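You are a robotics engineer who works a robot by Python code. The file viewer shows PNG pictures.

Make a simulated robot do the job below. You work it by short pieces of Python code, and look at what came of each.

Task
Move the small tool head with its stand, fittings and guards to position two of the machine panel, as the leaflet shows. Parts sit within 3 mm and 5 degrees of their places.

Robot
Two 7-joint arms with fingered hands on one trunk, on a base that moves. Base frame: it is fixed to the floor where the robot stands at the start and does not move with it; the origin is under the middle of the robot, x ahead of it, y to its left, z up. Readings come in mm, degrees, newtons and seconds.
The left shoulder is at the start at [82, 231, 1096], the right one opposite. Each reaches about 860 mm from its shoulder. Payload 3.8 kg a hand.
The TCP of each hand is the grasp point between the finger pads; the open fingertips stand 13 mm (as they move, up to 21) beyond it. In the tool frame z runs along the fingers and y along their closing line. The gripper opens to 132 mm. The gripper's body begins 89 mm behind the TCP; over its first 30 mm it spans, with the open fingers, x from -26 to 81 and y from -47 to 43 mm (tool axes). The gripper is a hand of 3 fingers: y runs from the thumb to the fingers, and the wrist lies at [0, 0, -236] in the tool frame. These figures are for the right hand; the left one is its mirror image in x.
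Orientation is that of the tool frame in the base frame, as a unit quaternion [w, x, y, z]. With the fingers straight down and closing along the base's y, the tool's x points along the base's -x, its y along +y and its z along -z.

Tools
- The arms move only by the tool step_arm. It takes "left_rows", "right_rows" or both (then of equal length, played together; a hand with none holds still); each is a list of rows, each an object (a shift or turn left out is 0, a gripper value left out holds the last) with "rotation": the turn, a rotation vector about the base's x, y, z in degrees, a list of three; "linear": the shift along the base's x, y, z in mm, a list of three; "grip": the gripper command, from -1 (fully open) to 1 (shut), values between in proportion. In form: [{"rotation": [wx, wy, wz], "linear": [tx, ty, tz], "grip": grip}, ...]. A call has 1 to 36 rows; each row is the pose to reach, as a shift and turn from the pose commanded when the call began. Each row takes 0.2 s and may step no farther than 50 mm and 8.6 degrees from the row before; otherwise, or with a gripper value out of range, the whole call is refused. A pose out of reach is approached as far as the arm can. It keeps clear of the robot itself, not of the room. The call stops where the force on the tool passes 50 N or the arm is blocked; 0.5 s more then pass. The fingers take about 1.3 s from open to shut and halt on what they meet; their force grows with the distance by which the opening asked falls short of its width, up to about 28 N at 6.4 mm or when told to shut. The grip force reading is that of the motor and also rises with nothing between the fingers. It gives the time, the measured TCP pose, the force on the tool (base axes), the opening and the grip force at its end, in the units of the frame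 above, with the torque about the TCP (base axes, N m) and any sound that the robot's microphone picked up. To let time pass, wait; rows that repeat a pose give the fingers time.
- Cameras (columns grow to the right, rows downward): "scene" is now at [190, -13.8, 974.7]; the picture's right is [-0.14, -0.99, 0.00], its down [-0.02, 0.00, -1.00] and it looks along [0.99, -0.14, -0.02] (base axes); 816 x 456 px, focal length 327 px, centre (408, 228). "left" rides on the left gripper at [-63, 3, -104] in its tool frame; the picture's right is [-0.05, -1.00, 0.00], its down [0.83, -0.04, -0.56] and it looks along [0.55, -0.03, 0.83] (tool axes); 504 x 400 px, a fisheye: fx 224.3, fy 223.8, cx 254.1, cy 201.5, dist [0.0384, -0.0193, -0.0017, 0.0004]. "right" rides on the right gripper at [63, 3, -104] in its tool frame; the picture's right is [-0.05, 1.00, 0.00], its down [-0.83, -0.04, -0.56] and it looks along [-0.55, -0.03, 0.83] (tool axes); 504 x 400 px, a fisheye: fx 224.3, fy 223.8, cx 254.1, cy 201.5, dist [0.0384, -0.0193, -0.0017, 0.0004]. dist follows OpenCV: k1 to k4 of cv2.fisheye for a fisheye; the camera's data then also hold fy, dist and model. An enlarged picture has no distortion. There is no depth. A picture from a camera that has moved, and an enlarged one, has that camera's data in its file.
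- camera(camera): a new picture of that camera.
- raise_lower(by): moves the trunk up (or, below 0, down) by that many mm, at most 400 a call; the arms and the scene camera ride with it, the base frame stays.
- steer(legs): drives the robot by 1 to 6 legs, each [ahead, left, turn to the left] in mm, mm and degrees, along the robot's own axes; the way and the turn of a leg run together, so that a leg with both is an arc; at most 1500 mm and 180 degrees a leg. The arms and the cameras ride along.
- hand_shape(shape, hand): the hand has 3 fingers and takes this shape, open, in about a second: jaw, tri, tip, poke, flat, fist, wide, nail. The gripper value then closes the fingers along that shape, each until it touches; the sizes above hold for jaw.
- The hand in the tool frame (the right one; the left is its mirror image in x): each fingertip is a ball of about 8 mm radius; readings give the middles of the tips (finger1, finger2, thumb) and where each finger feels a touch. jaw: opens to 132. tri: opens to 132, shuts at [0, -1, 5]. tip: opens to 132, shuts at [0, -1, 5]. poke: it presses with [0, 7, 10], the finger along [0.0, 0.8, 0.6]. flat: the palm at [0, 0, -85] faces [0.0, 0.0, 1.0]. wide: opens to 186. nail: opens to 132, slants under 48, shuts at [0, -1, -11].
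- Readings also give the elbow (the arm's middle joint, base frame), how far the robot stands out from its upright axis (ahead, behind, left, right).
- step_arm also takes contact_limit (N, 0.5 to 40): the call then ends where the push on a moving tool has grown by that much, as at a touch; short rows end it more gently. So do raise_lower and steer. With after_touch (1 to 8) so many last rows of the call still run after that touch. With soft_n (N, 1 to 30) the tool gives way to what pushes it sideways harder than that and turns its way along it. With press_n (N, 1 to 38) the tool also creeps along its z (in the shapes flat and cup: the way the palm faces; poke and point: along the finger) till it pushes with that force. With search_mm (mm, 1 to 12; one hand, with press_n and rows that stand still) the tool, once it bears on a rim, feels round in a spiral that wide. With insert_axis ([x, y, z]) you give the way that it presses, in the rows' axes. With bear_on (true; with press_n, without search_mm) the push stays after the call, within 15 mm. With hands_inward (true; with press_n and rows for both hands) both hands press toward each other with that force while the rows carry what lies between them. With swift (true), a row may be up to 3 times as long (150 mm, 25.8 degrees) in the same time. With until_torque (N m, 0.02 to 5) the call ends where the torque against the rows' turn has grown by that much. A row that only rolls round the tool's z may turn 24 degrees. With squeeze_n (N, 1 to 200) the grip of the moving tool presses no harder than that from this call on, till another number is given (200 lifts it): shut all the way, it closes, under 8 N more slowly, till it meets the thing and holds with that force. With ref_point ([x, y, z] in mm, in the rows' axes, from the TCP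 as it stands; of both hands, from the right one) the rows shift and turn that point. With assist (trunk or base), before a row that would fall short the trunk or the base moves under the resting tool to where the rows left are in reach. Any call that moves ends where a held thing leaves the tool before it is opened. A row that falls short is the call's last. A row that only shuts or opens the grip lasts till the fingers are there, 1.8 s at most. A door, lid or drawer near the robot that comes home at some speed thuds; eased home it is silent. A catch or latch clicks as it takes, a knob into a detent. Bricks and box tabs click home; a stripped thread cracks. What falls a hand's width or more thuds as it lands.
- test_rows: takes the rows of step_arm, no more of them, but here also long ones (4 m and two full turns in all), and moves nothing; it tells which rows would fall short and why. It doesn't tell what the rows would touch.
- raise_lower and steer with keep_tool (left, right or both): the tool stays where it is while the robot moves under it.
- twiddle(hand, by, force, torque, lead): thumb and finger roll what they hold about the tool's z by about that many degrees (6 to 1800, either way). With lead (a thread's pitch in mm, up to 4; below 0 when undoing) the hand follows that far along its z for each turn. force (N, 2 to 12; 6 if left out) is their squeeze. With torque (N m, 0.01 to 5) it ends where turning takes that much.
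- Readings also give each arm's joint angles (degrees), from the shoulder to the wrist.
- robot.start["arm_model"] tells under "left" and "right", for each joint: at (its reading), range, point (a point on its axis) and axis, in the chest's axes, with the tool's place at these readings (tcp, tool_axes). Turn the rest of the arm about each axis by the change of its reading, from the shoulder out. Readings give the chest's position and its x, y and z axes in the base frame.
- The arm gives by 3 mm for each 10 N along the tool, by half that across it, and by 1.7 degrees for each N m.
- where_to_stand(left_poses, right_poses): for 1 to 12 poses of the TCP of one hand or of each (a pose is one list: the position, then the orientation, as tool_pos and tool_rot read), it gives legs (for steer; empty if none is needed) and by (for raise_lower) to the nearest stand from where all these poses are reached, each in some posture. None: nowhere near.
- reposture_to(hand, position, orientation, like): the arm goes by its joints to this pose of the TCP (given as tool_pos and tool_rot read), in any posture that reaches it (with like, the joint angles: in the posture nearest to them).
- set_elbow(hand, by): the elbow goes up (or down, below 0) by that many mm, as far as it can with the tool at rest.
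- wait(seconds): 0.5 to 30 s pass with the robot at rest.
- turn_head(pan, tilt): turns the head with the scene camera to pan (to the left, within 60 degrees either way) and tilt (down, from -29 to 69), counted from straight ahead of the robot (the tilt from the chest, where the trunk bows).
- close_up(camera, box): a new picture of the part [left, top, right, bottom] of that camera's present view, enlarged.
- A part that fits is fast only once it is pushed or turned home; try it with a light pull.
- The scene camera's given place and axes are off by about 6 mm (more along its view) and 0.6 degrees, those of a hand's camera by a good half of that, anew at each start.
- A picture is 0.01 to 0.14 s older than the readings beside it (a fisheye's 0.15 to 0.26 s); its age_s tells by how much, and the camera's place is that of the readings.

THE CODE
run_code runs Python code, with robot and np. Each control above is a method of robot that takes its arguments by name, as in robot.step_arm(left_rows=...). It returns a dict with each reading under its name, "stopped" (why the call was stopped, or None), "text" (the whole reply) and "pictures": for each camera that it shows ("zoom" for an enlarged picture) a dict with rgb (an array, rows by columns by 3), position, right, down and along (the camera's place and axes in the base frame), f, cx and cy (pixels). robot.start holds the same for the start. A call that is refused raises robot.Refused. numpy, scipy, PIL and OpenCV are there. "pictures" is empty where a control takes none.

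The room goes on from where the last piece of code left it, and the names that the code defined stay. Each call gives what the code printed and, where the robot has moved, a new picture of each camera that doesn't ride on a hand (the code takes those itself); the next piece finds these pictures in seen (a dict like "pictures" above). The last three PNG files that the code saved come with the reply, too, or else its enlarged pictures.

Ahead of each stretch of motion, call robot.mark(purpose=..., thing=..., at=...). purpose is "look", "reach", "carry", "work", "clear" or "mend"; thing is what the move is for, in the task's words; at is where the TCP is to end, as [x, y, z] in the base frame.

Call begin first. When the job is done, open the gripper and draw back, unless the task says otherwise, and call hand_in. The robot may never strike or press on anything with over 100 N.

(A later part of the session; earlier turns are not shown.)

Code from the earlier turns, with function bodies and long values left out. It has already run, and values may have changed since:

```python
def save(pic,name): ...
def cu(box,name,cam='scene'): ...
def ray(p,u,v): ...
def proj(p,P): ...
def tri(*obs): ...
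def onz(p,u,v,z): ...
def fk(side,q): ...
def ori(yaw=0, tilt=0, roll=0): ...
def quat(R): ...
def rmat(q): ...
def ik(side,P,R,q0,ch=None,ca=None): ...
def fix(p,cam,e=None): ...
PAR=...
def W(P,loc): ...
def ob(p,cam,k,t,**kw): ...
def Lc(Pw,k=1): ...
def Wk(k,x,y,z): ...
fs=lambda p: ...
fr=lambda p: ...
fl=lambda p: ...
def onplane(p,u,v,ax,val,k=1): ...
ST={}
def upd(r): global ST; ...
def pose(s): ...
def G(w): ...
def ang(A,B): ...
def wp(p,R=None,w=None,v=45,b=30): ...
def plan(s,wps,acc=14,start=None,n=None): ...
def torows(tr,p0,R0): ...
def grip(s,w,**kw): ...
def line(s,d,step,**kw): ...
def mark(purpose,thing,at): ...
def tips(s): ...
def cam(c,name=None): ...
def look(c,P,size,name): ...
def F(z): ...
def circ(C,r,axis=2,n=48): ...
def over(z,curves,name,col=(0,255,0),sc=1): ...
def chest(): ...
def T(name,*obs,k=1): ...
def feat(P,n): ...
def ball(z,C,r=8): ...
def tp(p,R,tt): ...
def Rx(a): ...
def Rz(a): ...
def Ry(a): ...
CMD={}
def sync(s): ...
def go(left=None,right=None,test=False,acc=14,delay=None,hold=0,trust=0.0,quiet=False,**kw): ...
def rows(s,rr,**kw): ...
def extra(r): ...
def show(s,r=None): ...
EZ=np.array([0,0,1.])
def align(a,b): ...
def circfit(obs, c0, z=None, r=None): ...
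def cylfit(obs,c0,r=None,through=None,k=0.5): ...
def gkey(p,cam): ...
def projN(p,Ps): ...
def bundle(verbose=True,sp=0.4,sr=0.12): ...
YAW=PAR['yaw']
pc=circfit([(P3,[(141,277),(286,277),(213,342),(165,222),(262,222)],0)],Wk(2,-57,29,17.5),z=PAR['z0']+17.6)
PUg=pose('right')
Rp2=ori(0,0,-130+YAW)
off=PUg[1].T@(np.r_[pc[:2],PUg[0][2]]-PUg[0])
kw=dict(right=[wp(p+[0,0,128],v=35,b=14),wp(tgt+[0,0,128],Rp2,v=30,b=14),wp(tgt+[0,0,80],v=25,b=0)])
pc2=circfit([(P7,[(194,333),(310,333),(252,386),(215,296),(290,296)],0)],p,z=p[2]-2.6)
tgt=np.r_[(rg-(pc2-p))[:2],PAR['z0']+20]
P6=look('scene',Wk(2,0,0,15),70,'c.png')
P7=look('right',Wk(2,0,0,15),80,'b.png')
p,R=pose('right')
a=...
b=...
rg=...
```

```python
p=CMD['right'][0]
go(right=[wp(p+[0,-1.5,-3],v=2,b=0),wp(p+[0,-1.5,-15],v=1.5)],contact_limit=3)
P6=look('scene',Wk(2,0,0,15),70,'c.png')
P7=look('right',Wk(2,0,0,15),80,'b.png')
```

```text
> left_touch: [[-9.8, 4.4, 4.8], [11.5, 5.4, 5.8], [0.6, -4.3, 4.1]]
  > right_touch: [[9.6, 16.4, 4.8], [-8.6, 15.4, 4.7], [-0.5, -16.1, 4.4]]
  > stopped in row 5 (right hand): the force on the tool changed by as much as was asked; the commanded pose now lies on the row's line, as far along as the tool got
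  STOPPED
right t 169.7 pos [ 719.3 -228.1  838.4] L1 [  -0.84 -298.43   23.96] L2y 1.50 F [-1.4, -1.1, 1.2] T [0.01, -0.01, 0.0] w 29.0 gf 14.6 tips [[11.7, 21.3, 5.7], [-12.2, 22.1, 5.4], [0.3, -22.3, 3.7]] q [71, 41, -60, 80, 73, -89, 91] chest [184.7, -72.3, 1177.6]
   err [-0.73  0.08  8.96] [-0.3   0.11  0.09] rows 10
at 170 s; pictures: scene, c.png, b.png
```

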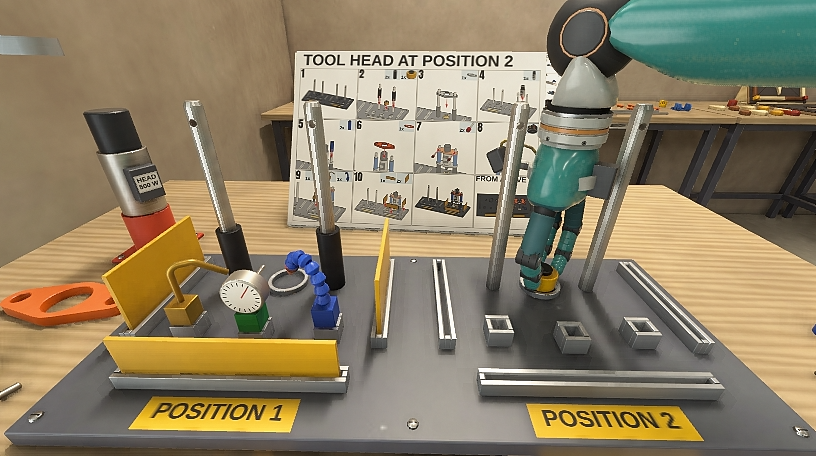

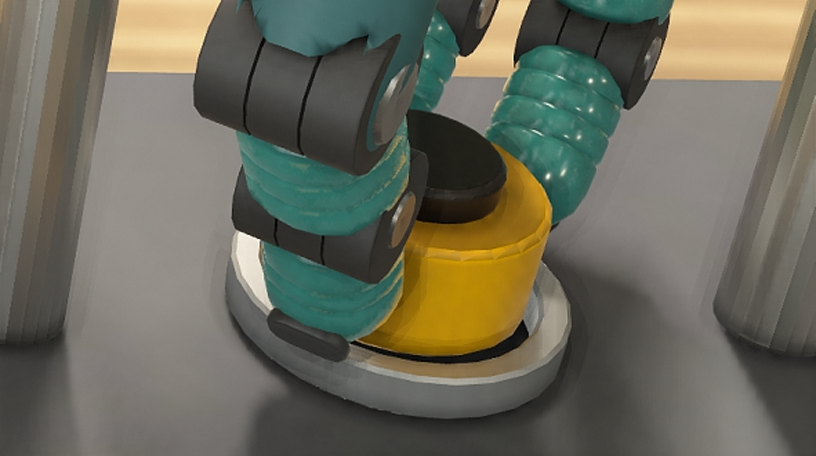

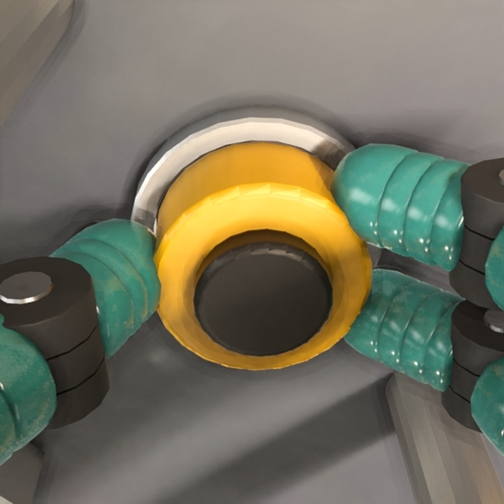

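```python
p=CMD['right'][0]
go(right=[wp(p+[-1.2,-1.2,-0.5],v=1.5,b=0),wp(p+[-1.2,-1.2,-8],v=1.3)],contact_limit=3)
P6=look('scene',Wk(2,0,0,15),70,'c.png')
P7=look('right',Wk(2,0,0,15),80,'b.png')
```

```text
> left_touch: [[-10.1, 3.7, 3.6], [10.9, 3.7, 6.9], [-0.5, -4.6, 4.0]]
  > right_touch: [[8.4, 15.8, 5.1], [-9.0, 17.9, 6.4], [-0.5, -15.9, 4.1]]
  > stopped in row 6 (right hand): the force on the tool changed by as much as was asked; the commanded pose now lies on the row's line, as far along as the tool got
  STOPPED
right t 171.3 pos [ 718.9 -228.1  836.9] L1 [  -1.24 -298.44   22.46] L2y 1.50 F [-0.7, -0.7, 1.2] T [-0.03, 0.0, 0.0] w 28.9 gf 15.1 tips [[11.7, 21.3, 5.7], [-12.2, 22.1, 5.4], [0.3, -22.3, 3.7]] q [71, 41, -60, 80, 73, -89, 91] chest [184.8, -72.2, 1177.6]
   err [0.8 1.2 6.5] [-0.1  -0.05  0.  ] rows 8
at 171 s; pictures: scene, c.png, b.png
```

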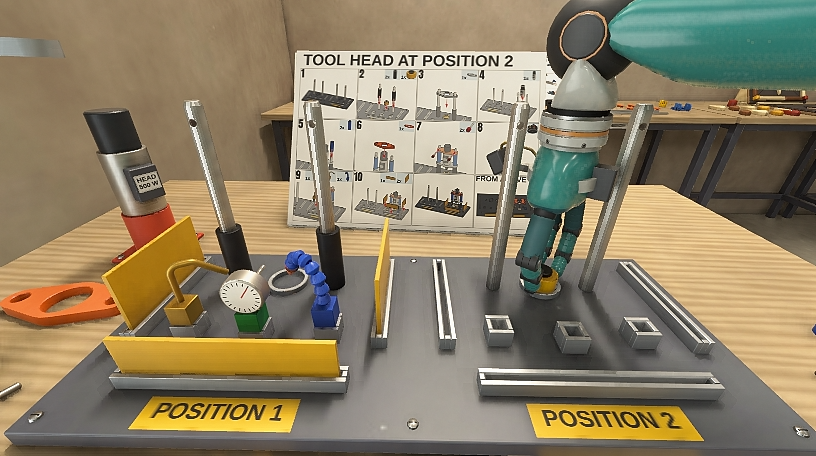

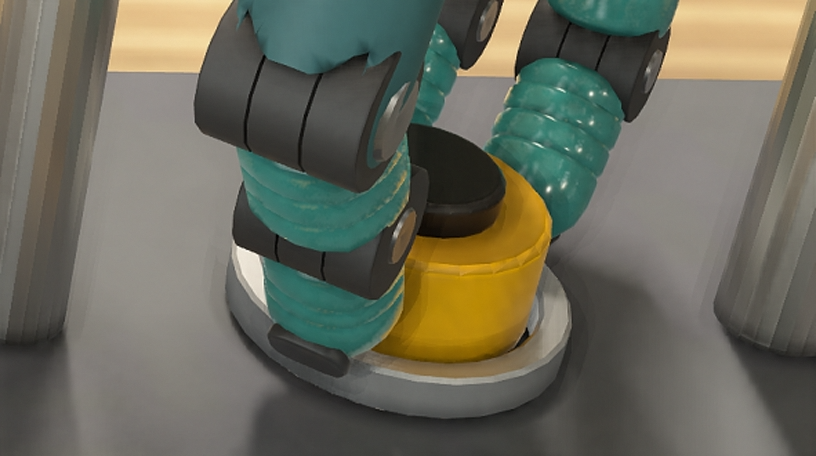

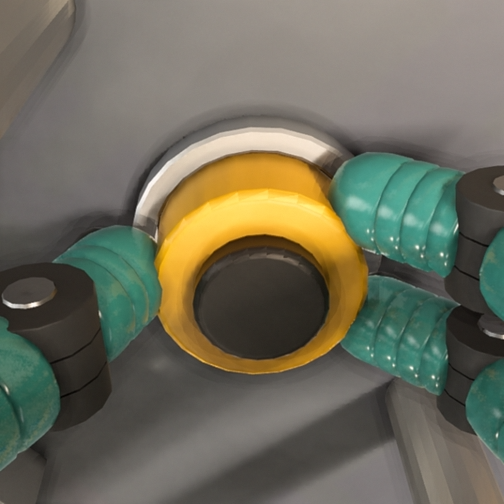

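```python
rows('right',[dict(grip=G(42),linear=[0,0,0.5])]+[dict(linear=[0,0,0.5])])
P6=look('scene',Wk(2,0,0,15),70,'c.png')
P7=look('right',Wk(2,0,0,15),80,'b.png')
over(P6,[circ(Wk(2,0,0,17),17.6),circ(Wk(2,0,0,22.5),10.3),circ(Wk(2,0,0,6.3),22.5)],'a.png')
```

```text
> left_touch: [[-9.4, 4.1, 4.1], [11.3, 3.9, 5.5], [0.7, -4.2, 4.6]]
right t 172.8 pos [ 718.  -229.1  837.5] L1 [  -2.13 -299.45   23.06] L2y 0.48 F [-0.3, -0.2, -0.6] T [-0.02, -0.03, 0.01] w 42.2 gf 0.0 tips [[11.2, 29.3, 4.5], [-11.4, 29.1, 4.9], [-0.3, -30.1, 3.9]] q [71, 41, -60, 80, 73, -89, 91] chest [184.8, -72.2, 1177.6]
at 173 s; pictures: scene, c.png, b.png, a.png
```

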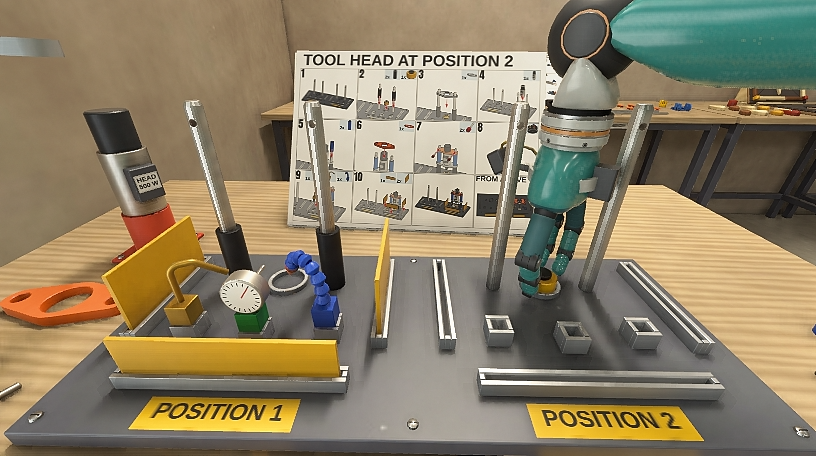

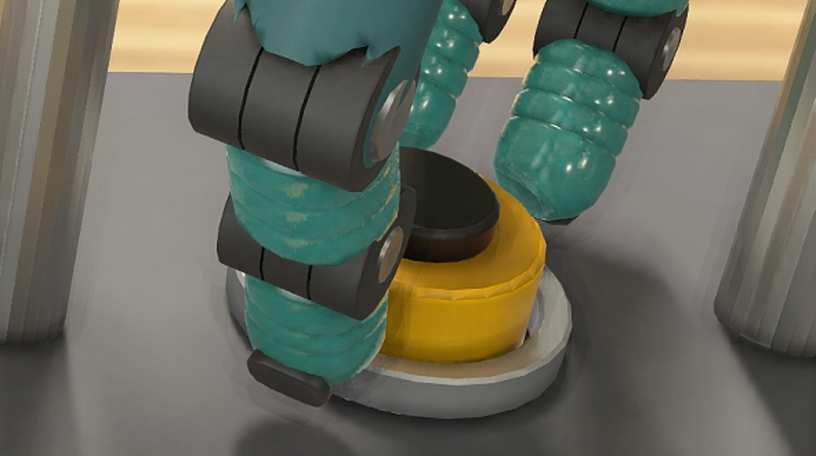

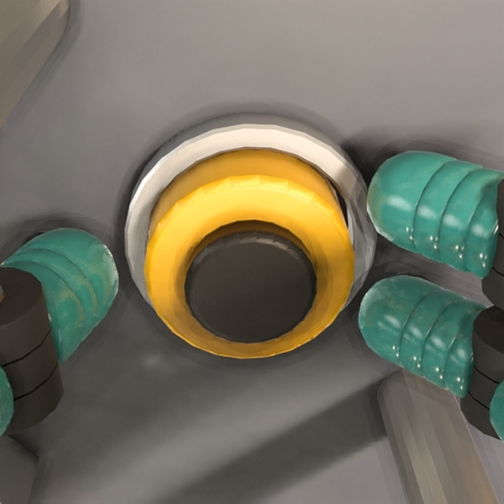

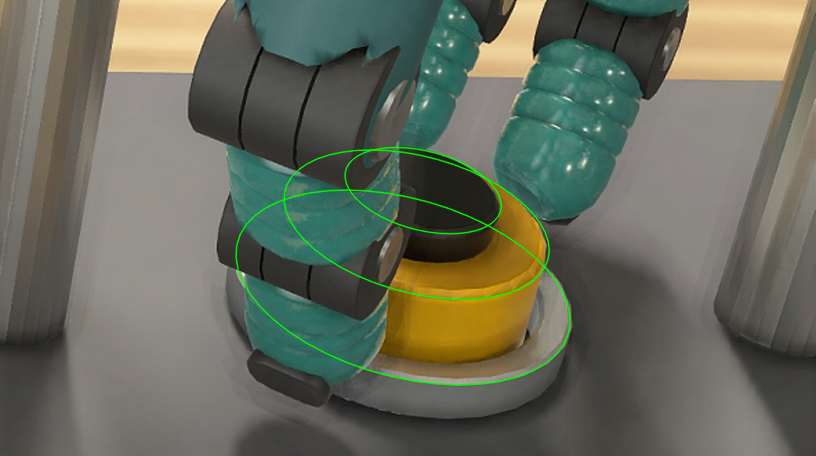

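```python
Rs=ori(10+YAW,32,0)
gS=Wk(1,0,-55,62)-4.7*Rs[:,2]-1.9*Rs[:,1]
p=CMD['right'][0]
mark('clear','yellow puck',p+[0,0,200])
go(right=[wp(p+[1,0,40],w=38,v=20,b=0),wp(p+[1,0,205],v=45)],acc=20)
mark('reach','right black sleeve',gS)
kw=dict(right=[wp(Wk(2,-60,40,245),ori(0,8,-80),38,b=50),wp(gS+[-90,-16,135],Rs,b=45),wp(gS+[0,0,75],v=28,b=20),wp(gS+[0,0,35],v=14)])
go(**kw,test=True);go(**kw,hold=1)
P8=look('right',Wk(1,0,-55,75),130,'b.png')
P9=look('scene',Wk(1,-20,-55,130),220,'c.png')
P10=look('left',Wk(1,-20,-55,130),260,'a.png')
```

```text
> left_touch: [[-9.7, 4.0, 3.4], [10.8, 4.9, 5.7], [-0.4, -3.3, 3.3]]
right t 174.8 pos [ 720.8 -227.2 1042.5] L1 [   0.64 -297.51  228.06] L2y 2.43 F [0.3, -0.5, -0.2] T [0.01, -0.02, 0.01] w 37.1 gf 0.0 tips [[13.2, 27.5, 5.6], [-12.3, 27.1, 5.7], [-0.1, -27.5, 3.5]] q [92, 48, -59, 81, 90, -103, 94] chest [184.5, -72.1, 1177.9]
   err [0.9 0.9 0.1] [ 0.06  0.15 -0.15] rows 8
28 rows: every row is in reach
right fingertips at the last pose, as now bent (base frame): [[711.0, 38.0, 905.0], [731.0, 41.0, 917.0], [729.0, -15.0, 912.0]]
  > left_touch: [[-9.9, 4.0, 4.0], [11.1, 4.2, 6.4], [0.0, -4.3, 4.2]]
right t 180.8 pos [723.8  12.3 915.9] L1 [ -0.14 -57.99 101.46] L2y 241.95 F [0.2, -0.2, 0.3] T [0.02, -0.01, -0.02] w 36.4 gf 0.1 tips [[13.2, 27.5, 5.6], [-12.3, 27.1, 5.7], [-0.1, -27.5, 3.5]] q [94, 22, -82, 88, 54, -75, -6] chest [184.3, -72.2, 1178.1]
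   err [ 1.97 -0.72  0.48] [-0.08 -0.04 -0.05] rows 29
at 181 s; pictures: scene, b.png, c.png, a.png
```

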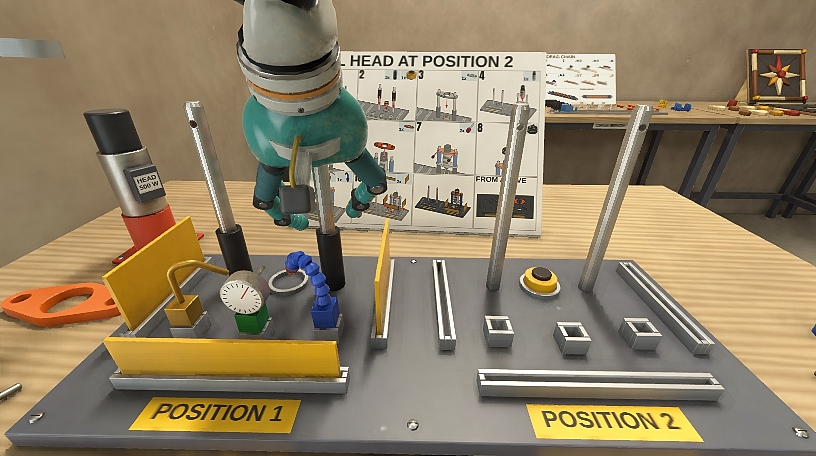

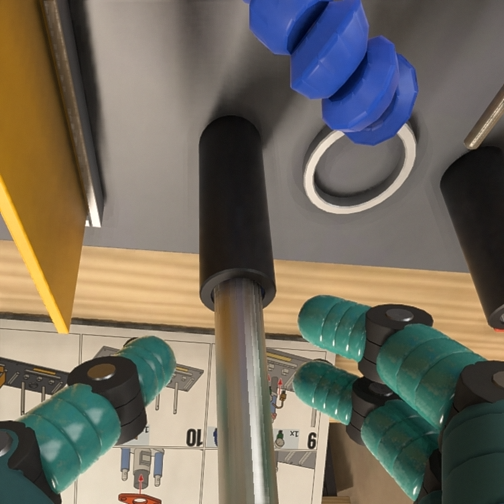

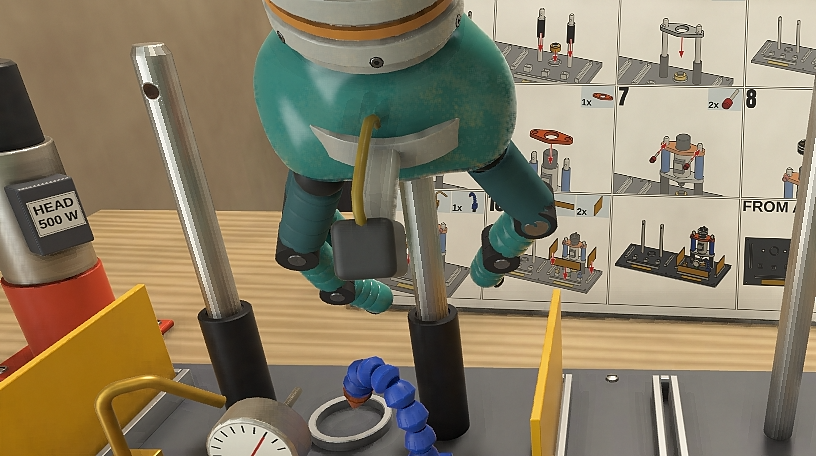

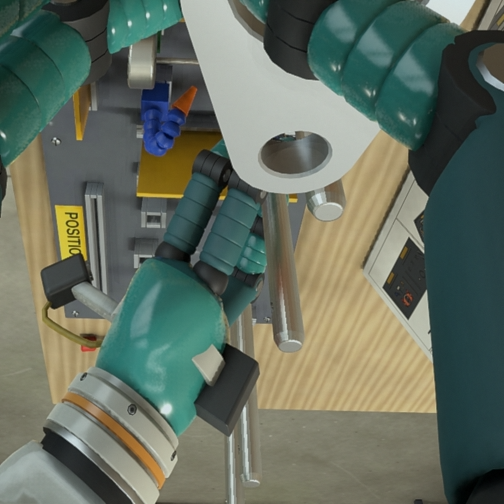

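```python
go(right=[wp(gS+[-1,0.4,0],v=5)],contact_limit=4,hold=1)
if not ST.get('stopped'): rows('right',[dict(grip=1)]*5,squeeze_n=15)
SRg=pose('right');print([Lc(t) for t in tips('right')])
P8=look('right',Wk(1,0,-55,55),110,'b.png')
```

```text
> left_touch: [[-9.5, 4.0, 5.2], [11.1, 4.4, 6.5], [-0.5, -4.0, 3.8]]
right t 182.9 pos [721.9  12.  880. ] L1 [ -2.03 -58.32  65.56] L2y 241.62 F [-0.4, 0.3, -0.4] T [0.01, 0.04, -0.01] w 36.4 gf 0.0 tips [[13.2, 27.5, 5.6], [-12.3, 27.1, 5.7], [-0.1, -27.5, 3.5]] q [90, 20, -84, 87, 50, -73, -5] chest [184.2, -72.2, 1178.1]
   err [ 1.07 -1.42 -0.42] [-0.08 -0.04 -0.05] rows 9
  > left_touch: [[-10.4, 3.0, 5.0], [11.0, 3.8, 5.7], [-0.2, -4.3, 4.0]]
  > right_touch: [[9.0, 12.8, 7.4], [-9.4, 10.7, 4.0], [-0.4, -10.6, 3.2]]
right t 184.7 pos [721.9  12.1 879.8] L1 [ -2.03 -58.22  65.36] L2y 241.72 F [1.0, 0.6, -0.4] T [0.01, 0.0, -0.01] w 17.8 gf 14.9 tips [[12.1, 17.2, 5.3], [-12.3, 15.5, 5.3], [-0.1, -17.4, 4.0]] q [90, 20, -84, 87, 51, -73, -5] chest [184.3, -72.2, 1178.1]
[array([-12.35, -42.57,  54.46]), array([  8.32, -40.66,  67.4 ]), array([  3.16, -74.97,  62.02])]
at 185 s; pictures: scene, b.png
```

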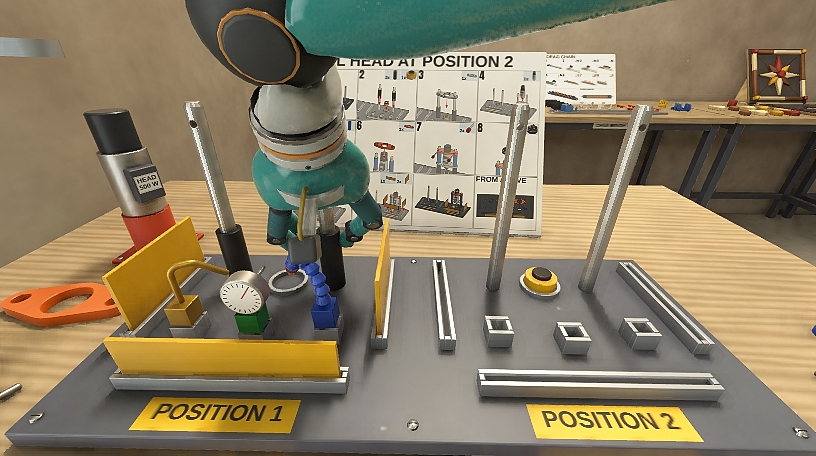

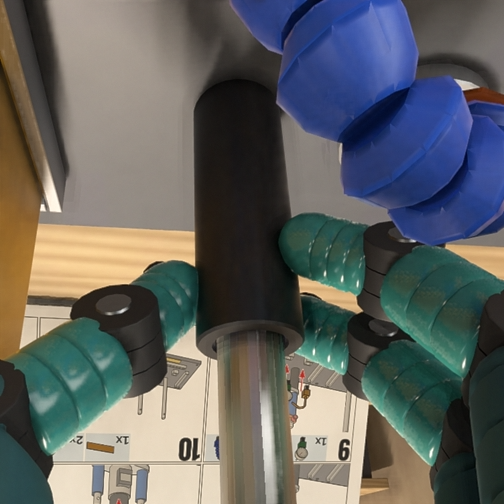

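```python
mark('carry','right black sleeve',Wk(2,-2,-57,66))
go(right=[wp(CMD['right'][0]+[0.3,-0.4,30],v=8,b=0),wp(CMD['right'][0]+[0.3,-0.4,220],v=18)],hold=1)
P11=look('right',pose('right')[0]+[0,0,-35],130,'b.png')
P12=look('scene',Wk(1,0,-55,235),110,'c.png')
P13=look('left',Wk(1,0,-55,240),140,'a.png')
```

```text
> left_touch: [[-10.3, 4.0, 5.8], [11.3, 4.1, 5.2], [0.8, -4.2, 4.2]]
  > right_touch: [[8.2, 11.4, 7.3], [-9.3, 10.5, 4.4], [-0.1, -11.3, 2.9]]
right t 188.3 pos [ 721.4   12.4 1100.8] L1 [ -2.54 -57.93 286.36] L2y 242.01 F [0.3, -0.4, -0.4] T [0.03, 0.0, 0.01] w 17.7 gf 14.5 tips [[12.1, 17.2, 5.3], [-12.3, 15.5, 5.3], [-0.1, -17.4, 4.0]] q [109, 27, -70, 88, 71, -87, -15] chest [184.6, -72.2, 1177.9]
   err [ 0.27 -0.62  0.38] [ 0.02  0.08 -0.02] rows 17
at 188 s; pictures: scene, b.png, c.png, a.png
```

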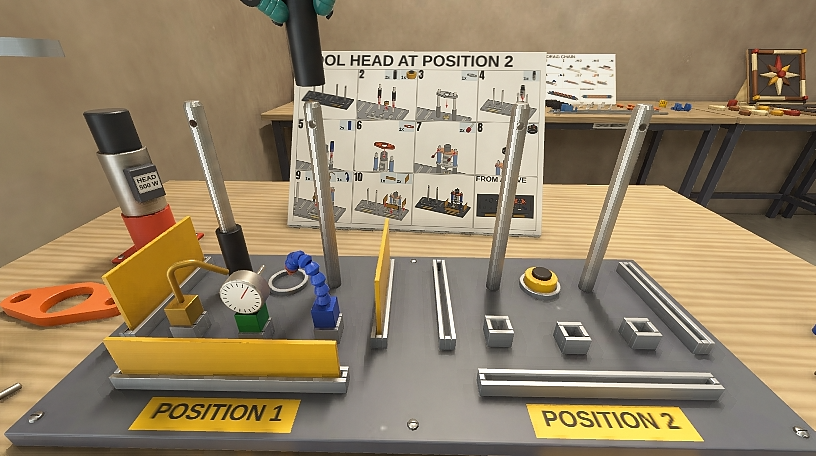

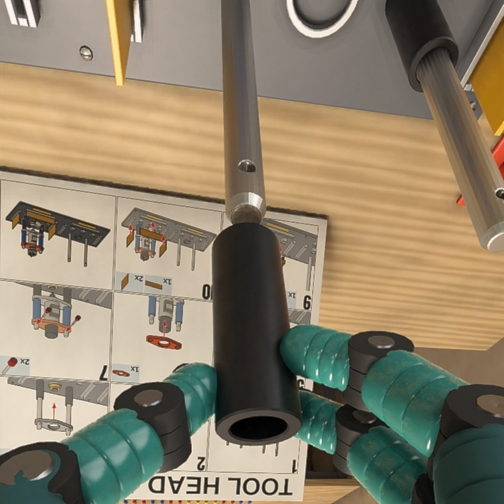

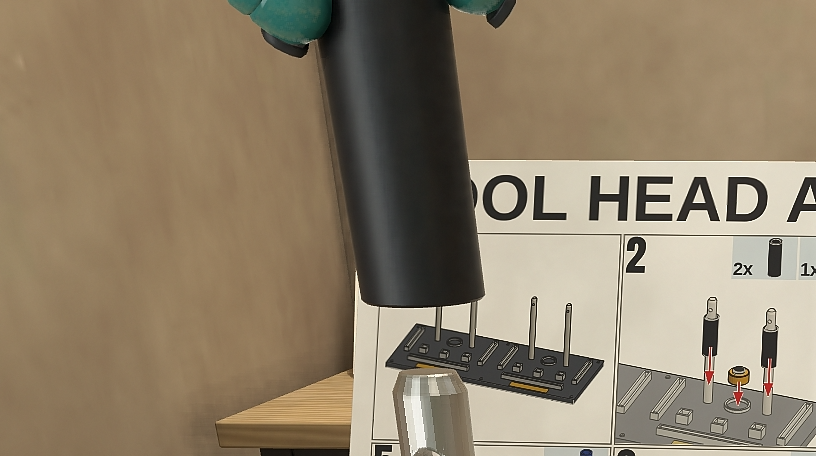

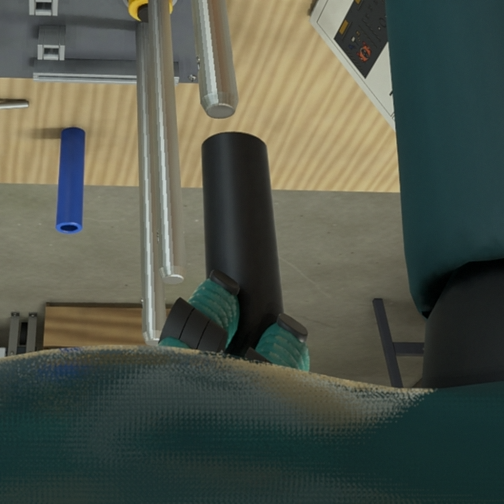

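```python
p,R=pose('right')
c,a=cylfit([(P12,[(320,50),(359,295),(452,20),(484,290)]),(P13,[(202,150),(206,260),(267,150),(281,300)]),(P11,[(212,250),(215,350),(280,250),(290,325)])],Wk(1,0,-55,221),r=12.7)
tp_=T('coltop',(F(P12),427,372),(F(P13),220,110),(F(P11),248,214))
print('sleeve bottom - column top',c-tp_)
SB=dict(bot=R.T@(c-p),a=R.T@a);bias=tp_-Wk(1,0,-55,207);print(SB,bias)
Rk=align(a,EZ)@R
tgt=Wk(2,0,-55,213)+bias*[1,1,0]-Rk@SB['bot']
kw=dict(right=[wp(p+[0,-25,6],b=15),wp(tgt+[0,20,14],Rk,b=12),wp(tgt,v=5)])
go(**kw,test=True);go(**kw,hold=1)
P14=look('right',Wk(2,0,-55,215),70,'b.png')
P15=look('scene',Wk(2,0,-55,225),90,'c.png')
P16=look('left',Wk(2,0,-55,225),130,'a.png')
```

```text
cyl centre [ 727.36   14.25 1035.44] lean deg [-3.76  0.31] res [ 0.8  1.3 -0.3 -0.6 -0.  -0.3  0.1 -0.1  0.8  0.3 -1.  -0.9]
coltop [ -0.23 -55.43 207.29] [0.6, 0.5, 0.9]
sleeve bottom - column top [ 3.61 -0.61 13.71]
{'bot': array([29.32,  0.86, 58.74]), 'a': array([-0.47,  0.02, -0.88])} [-0.23 -0.42  0.29]
15 rows: every row is in reach
right fingertips at the last pose, as now bent (base frame): [[707.0, -272.0, 1083.0], [728.0, -270.0, 1095.0], [722.0, -304.0, 1089.0]]
  > left_touch: [[-9.2, 4.3, 5.3], [11.0, 3.9, 5.2], [-0.2, -4.0, 3.8]]
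  > right_touch: [[8.0, 11.9, 5.7], [-8.8, 10.6, 4.1], [0.2, -11.6, 2.6]]
right t 191.6 pos [ 717.7 -288.9 1092.1] L1 [  -1.48 -359.25  277.66] L2y -59.31 F [-0.2, -0.2, -0.7] T [0.0, 0.02, -0.02] w 17.7 gf 15.2 tips [[11.4, 15.8, 4.9], [-12.3, 15.5, 5.3], [-0.1, -17.4, 4.0]] q [91, 74, -62, 112, 83, -79, -38] chest [184.5, -72.3, 1177.9]
   err [ 0.35 -1.66 -0.94] [-0.09  0.2  -0.2 ] rows 16
at 192 s; pictures: scene, b.png, c.png, a.png
```

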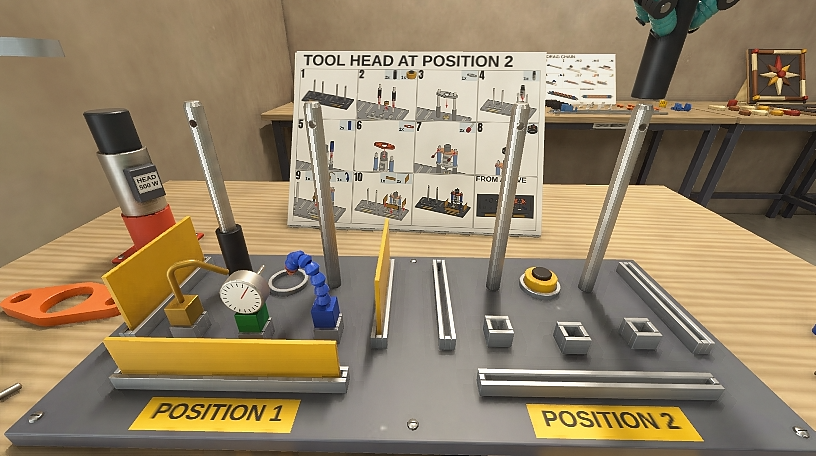

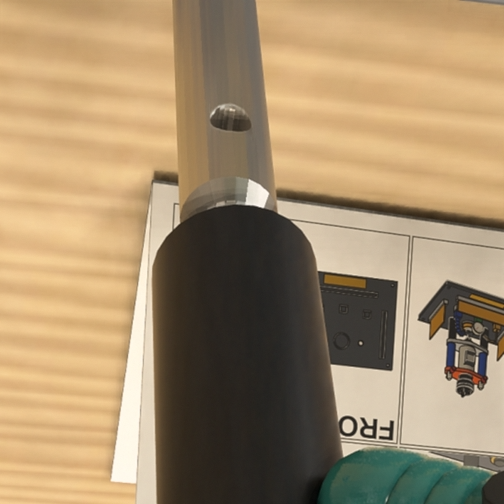

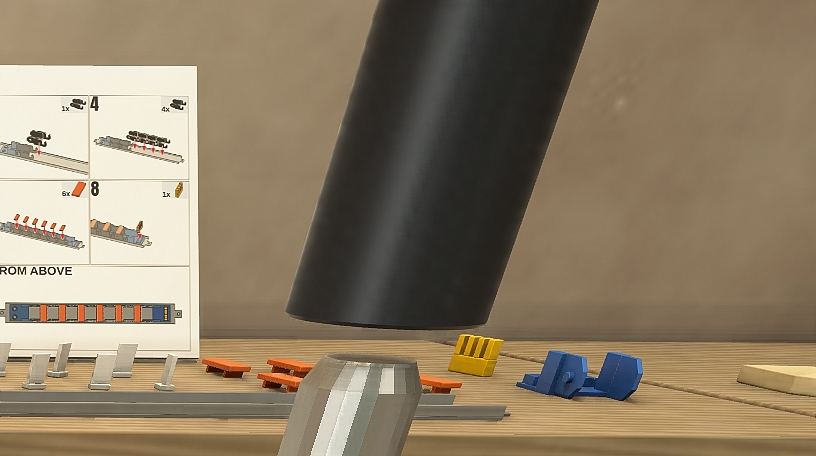

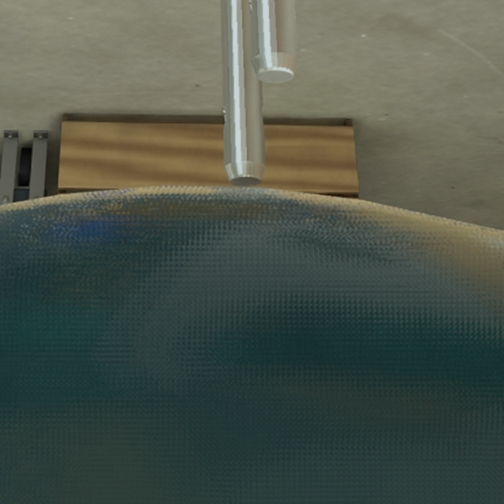

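```python
p,R=pose('right');th=p+R@(SB['bot']+60*SB['a'])
c,a=cylfit([(P15,[(376,10),(288,305),(594,10),(490,315)]),(P14,[(153,275),(156,490),(316,270),(340,430)])],Wk(2,0,-55,212),r=12.7)
k,ak=cylfit([(P15,[(300,390),(282,450),(420,392),(404,450)]),(P14,[(173,10),(180,200),(255,10),(275,190)])],Wk(2,0,-55,200),r=8,k=200)
d=(k-c)*[1,1,0];print('offset',d,'col',Lc(k,2))
p=CMD['right'][0]+np.clip(d,-3,3)
go(right=[wp(p+[0,0,-2],v=3,b=1),wp(p+[0,0,-30],v=3)],contact_limit=5)
```

```text
cyl centre [ 721.86 -286.79 1026.44] lean deg [-0.08  0.31] res [0.2 0.3 0.1 0.2 0.3 0.5 0.1 0.5]
cyl centre [ 722.39 -287.05 1014.44] lean deg [-0.    0.01] res [-0.1 -0.2 -0.4  0.1  0.1 -0.  -0.1  0.1]
offset [ 0.53 -0.26 -0.  ] col [  3.18 -57.39 200.  ]
  > left_touch: [[-10.0, 3.4, 5.0], [10.0, 3.7, 6.3], [-0.1, -4.6, 4.3]]
  > right_touch: [[8.1, 11.7, 6.8], [-9.2, 10.4, 4.4], [-0.3, -11.4, 3.8]]
right t 194.2 pos [ 718.7 -288.6 1062.8] L1 [  -0.49 -358.93  248.36] L2y -59.00 F [-1.0, 0.1, 0.2] T [0.02, 0.0, 0.04] w 17.3 gf 15.0 tips [[11.4, 15.8, 4.9], [-12.0, 15.3, 4.3], [-0.2, -17.5, 3.4]] q [88, 74, -63, 114, 79, -76, -36] chest [184.4, -72.2, 1177.9]
   err [ 0.82 -1.11 -0.24] [-0.2   0.19 -0.22] rows 11
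at 194 s; pictures: scene
```

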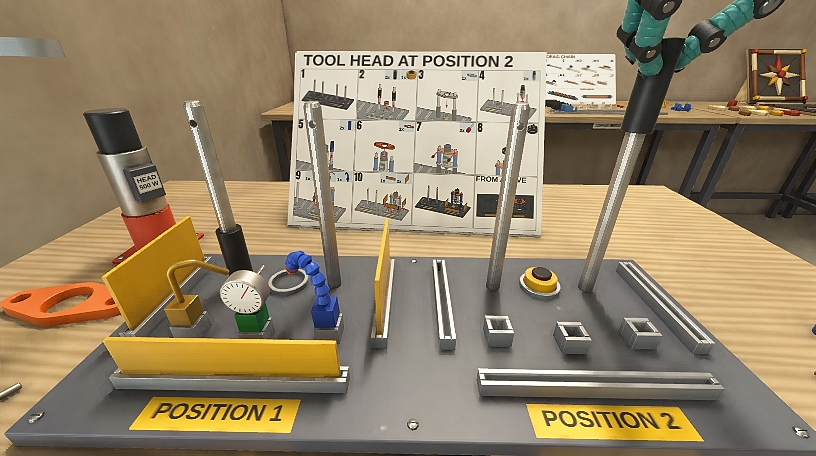

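```python
p,R=CMD['right']
gpt=p+4.7*R[:,2]
def at(z,Rr): return np.r_[gpt[:2],PAR['z0']+z]-4.7*Rr[:,2]
go(right=[wp(at(195,R),v=16,b=0),wp(at(115,Rs)+[-0.7,0.4,0],Rs,v=16,b=0),wp(at(70,Rs)+[-0.7,0.4,0],v=14)])
r=line('right',[0,0,-13],1.5,contact_limit=3)
P15=look('scene',Wk(2,0,-55,40),130,'c.png')
```

```text
> left_touch: [[-9.9, 3.8, 5.0], [10.8, 4.0, 6.1], [0.2, -3.3, 3.7]]
  > right_touch: [[8.3, 12.9, 6.2], [-9.1, 11.3, 4.0], [-0.1, -10.5, 4.3]]
right t 197.1 pos [ 717.5 -287.5  888.1] L1 [  -1.71 -357.85   73.66] L2y -57.92 F [-1.7, 0.5, -0.6] T [0.0, 0.06, -0.01] w 17.9 gf 10.5 tips [[12.8, 17.3, 3.6], [-13.1, 15.5, 4.5], [-0.2, -17.5, 3.4]] q [70, 68, -72, 115, 51, -61, -25] chest [184.2, -72.9, 1179.3]
   err [ 0.59 -0.43 -0.32] [ 0.07  0.23 -0.24] rows 13
  > left_touch: [[-10.2, 4.7, 4.1], [10.0, 3.7, 6.7], [-0.2, -3.9, 3.7]]
  > right_touch: [[9.3, 11.8, 6.3], [-8.5, 10.9, 4.2], [0.0, -11.1, 4.4]]
  > stopped in row 9 (right hand): the force on the tool changed by as much as was asked; the commanded pose now lies on the row's line, as far along as the tool got
  STOPPED
right t 199.4 pos [ 717.  -287.1  879.8] L1 [  -2.21 -357.46   65.36] L2y -57.52 F [-0.7, 0.0, 0.4] T [0.0, 0.03, 0.02] w 17.4 gf 13.4 tips [[12.1, 16.2, 5.0], [-11.5, 14.6, 4.4], [-0.6, -16.8, 4.2]] q [69, 67, -72, 115, 49, -61, -25] chest [184.1, -72.9, 1179.2]
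at 199 s; pictures: scene, c.png
```

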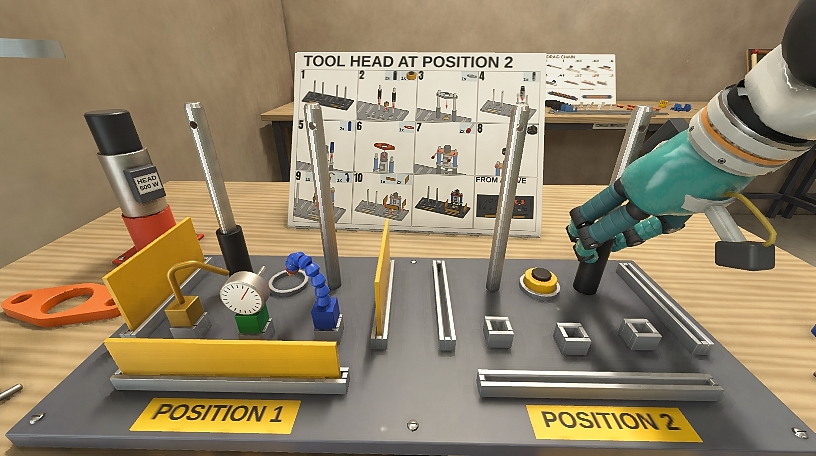

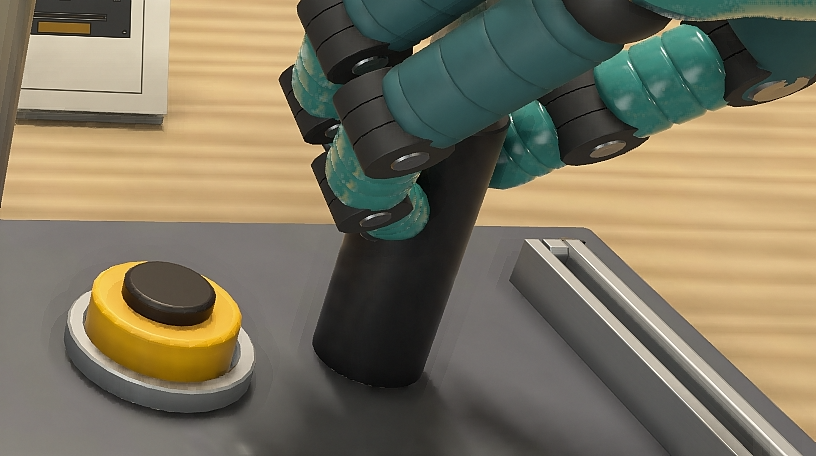

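```python
mark('clear','right black sleeve',CMD['right'][0]+[-70,-12,100])
grip('right',37)
Rs2=ori(24+YAW,33,0)
gS=Wk(1,0,55,64)-4.7*Rs2[:,2]-1.9*Rs2[:,1]
hb=np.array([np.cos(np.radians(24+YAW)),np.sin(np.radians(24+YAW)),0])
p=CMD['right'][0]
mark('reach','left black sleeve',gS)
kw=dict(right=[wp(p+[-8,-1.4,25],v=14,b=10),wp(p+[-85,-14,115],v=40,b=50),wp(gS-100*hb+[0,0,115],Rs2,b=45),wp(gS-2*hb+[0,0,75],v=25,b=20),wp(gS-1*hb+[0,0,35],v=12)])
go(**kw,test=True);go(**kw,hold=1)
P8=look('right',Wk(1,0,55,75),150,'b.png')
P9=look('scene',Wk(1,-20,55,110),220,'c.png')
P10=look('left',Wk(1,-20,55,130),260,'a.png')
```

```text
> left_touch: [[-10.2, 3.6, 4.4], [11.2, 4.1, 5.9], [0.4, -4.8, 4.1]]
right t 200.5 pos [ 715.4 -288.5  880.5] L1 [  -3.79 -358.88   66.06] L2y -58.95 F [0.6, -0.2, -0.1] T [0.04, 0.01, 0.03] w 36.9 gf 0.0 tips [[12.0, 26.4, 5.1], [-11.7, 26.1, 5.6], [0.3, -26.2, 4.0]] q [69, 68, -72, 115, 49, -61, -25] chest [184.2, -72.9, 1179.3]
22 rows: every row is in reach
right fingertips at the last pose, as now bent (base frame): [[707.0, 143.0, 907.0], [725.0, 150.0, 920.0], [736.0, 98.0, 914.0]]
  > left_touch: [[-10.2, 3.7, 5.2], [11.5, 4.1, 5.9], [0.4, -4.0, 4.9]]
right t 205.3 pos [724.  120.3 916.8] L1 [ -1.64  50.   102.36] L2y 349.94 F [-0.7, 0.0, 0.1] T [-0.02, 0.0, -0.02] w 36.9 gf 0.1 tips [[11.9, 27.3, 5.2], [-11.7, 26.1, 5.6], [0.3, -26.2, 4.0]] q [92, 6, -76, 70, 52, -70, -25] chest [183.7, -72.9, 1179.7]
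   err [ 0.81 -1.83 -0.58] [ 0.03 -0.09  0.01] rows 23
at 205 s; pictures: scene, b.png, c.png, a.png
```

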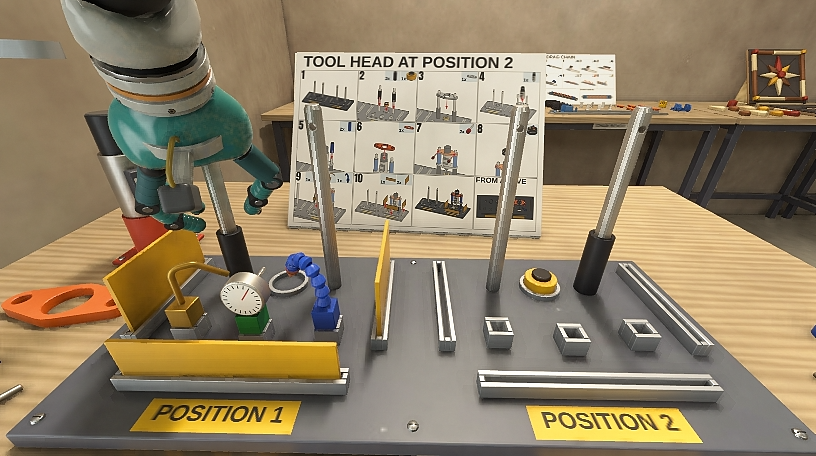

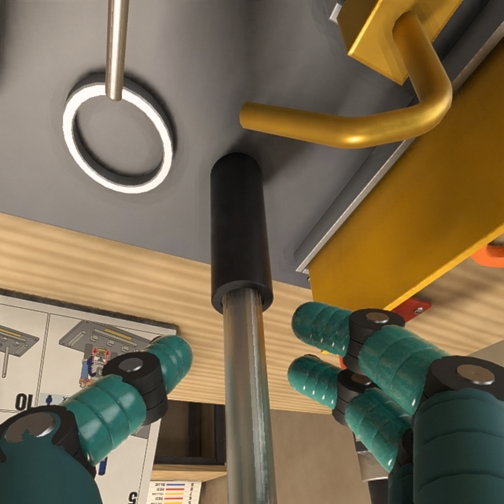

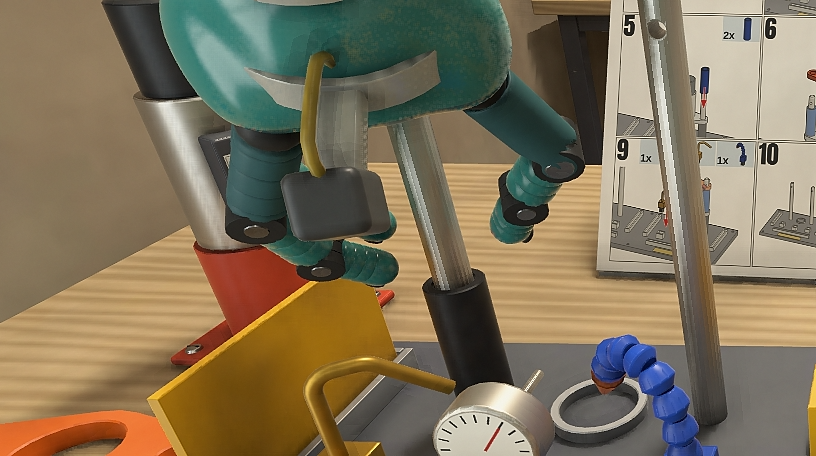

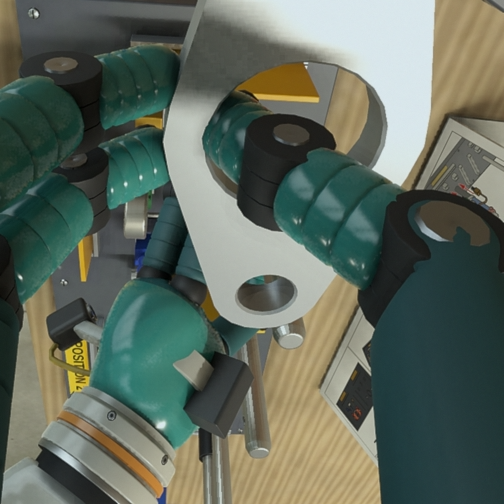

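```python
go(right=[wp(gS+[-0.7,0.3,0.5],v=5)],contact_limit=4,hold=1)
if not ST.get('stopped'): rows('right',[dict(grip=1)]*5,squeeze_n=15)
SLg=pose('right');print([Lc(t) for t in tips('right')])
P8=look('right',Wk(1,0,55,55),110,'b.png')
```

```text
> left_touch: [[-10.4, 3.5, 5.0], [10.4, 3.7, 5.7], [-0.1, -3.9, 3.4]]
right t 207.2 pos [721.8 122.9 882.7] L1 [-3.88 52.57 68.26] L2y 352.50 F [1.3, -0.8, -0.2] T [-0.05, 0.01, 0.03] w 36.9 gf 0.0 tips [[11.9, 27.3, 5.2], [-11.7, 26.1, 5.6], [0.3, -26.2, 4.0]] q [90, 5, -79, 68, 50, -66, -24] chest [184.0, -72.9, 1179.4]
   err [-1.61  0.08 -0.18] [ 0.03 -0.09  0.01] rows 9
  > left_touch: [[-9.5, 3.7, 4.8], [11.1, 4.3, 6.3], [0.8, -3.5, 4.3]]
  > right_touch: [[8.4, 12.0, 7.0], [-9.7, 12.2, 2.5], [0.0, -11.0, 3.2]]
right t 209.0 pos [722.5 121.4 883.6] L1 [-3.16 51.08 69.16] L2y 351.01 F [-0.1, -1.4, -0.9] T [-0.04, -0.02, 0.04] w 17.5 gf 15.5 tips [[12.3, 17.3, 4.6], [-11.5, 17.1, 4.7], [0.0, -16.6, 4.3]] q [90, 5, -79, 68, 50, -66, -24] chest [184.0, -72.9, 1179.4]
[array([-17.26,  63.76,  58.59]), array([ 1.12, 71.64, 71.48]), array([ 5.67, 36.82, 65.57])]
at 209 s; pictures: scene, b.png
```

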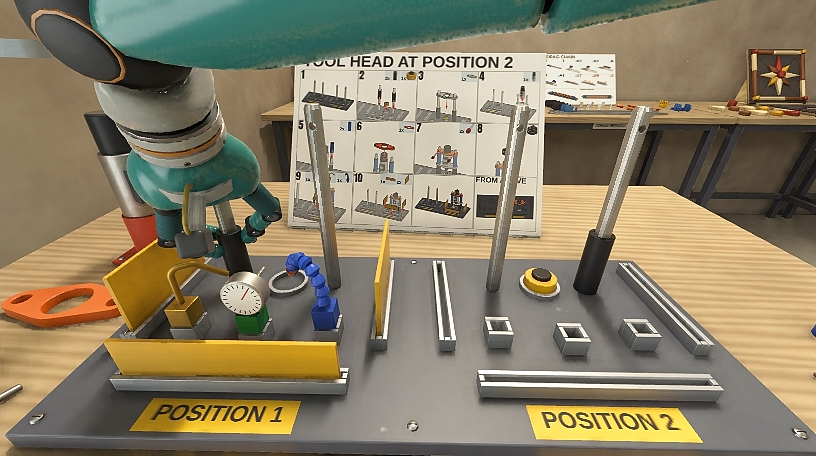

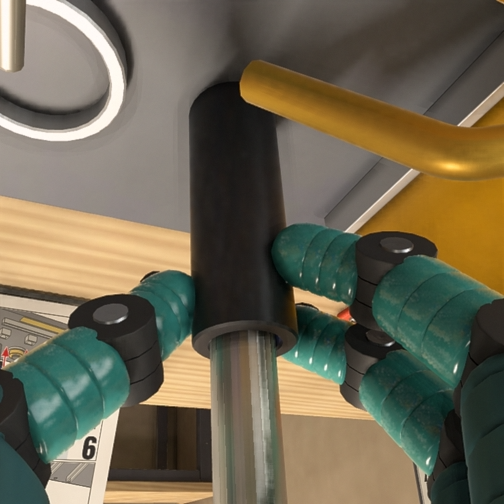

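```python
mark('carry','left black sleeve',Wk(2,-3,52,68))
go(right=[wp(CMD['right'][0]+[0,-0.3,30],v=8,b=0),wp(CMD['right'][0]+[0,-0.3,220],v=18)],hold=1)
P11=look('right',pose('right')[0]+[0,0,-45],130,'b.png')
P12=look('scene',Wk(1,0,55,235),110,'c.png')
P13=look('left',Wk(1,0,55,240),140,'a.png')
```

```text
> left_touch: [[-9.6, 4.2, 5.0], [10.7, 4.0, 5.9], [0.3, -3.3, 3.3]]
  > right_touch: [[9.5, 10.6, 6.2], [-8.6, 12.1, 3.9], [0.2, -10.6, 3.7]]
right t 212.6 pos [ 723.   121.4 1103.4] L1 [ -2.66  51.08 288.96] L2y 351.02 F [-0.6, -0.1, -0.9] T [-0.02, 0.0, 0.02] w 17.0 gf 15.8 tips [[12.3, 16.3, 5.1], [-12.0, 15.5, 4.8], [0.0, -16.6, 4.3]] q [109, 11, -64, 69, 66, -82, -32] chest [184.7, -72.9, 1178.9]
   err [-0.41 -1.12  0.52] [-0.02 -0.07 -0.25] rows 17
at 213 s; pictures: scene, b.png, c.png, a.png
```

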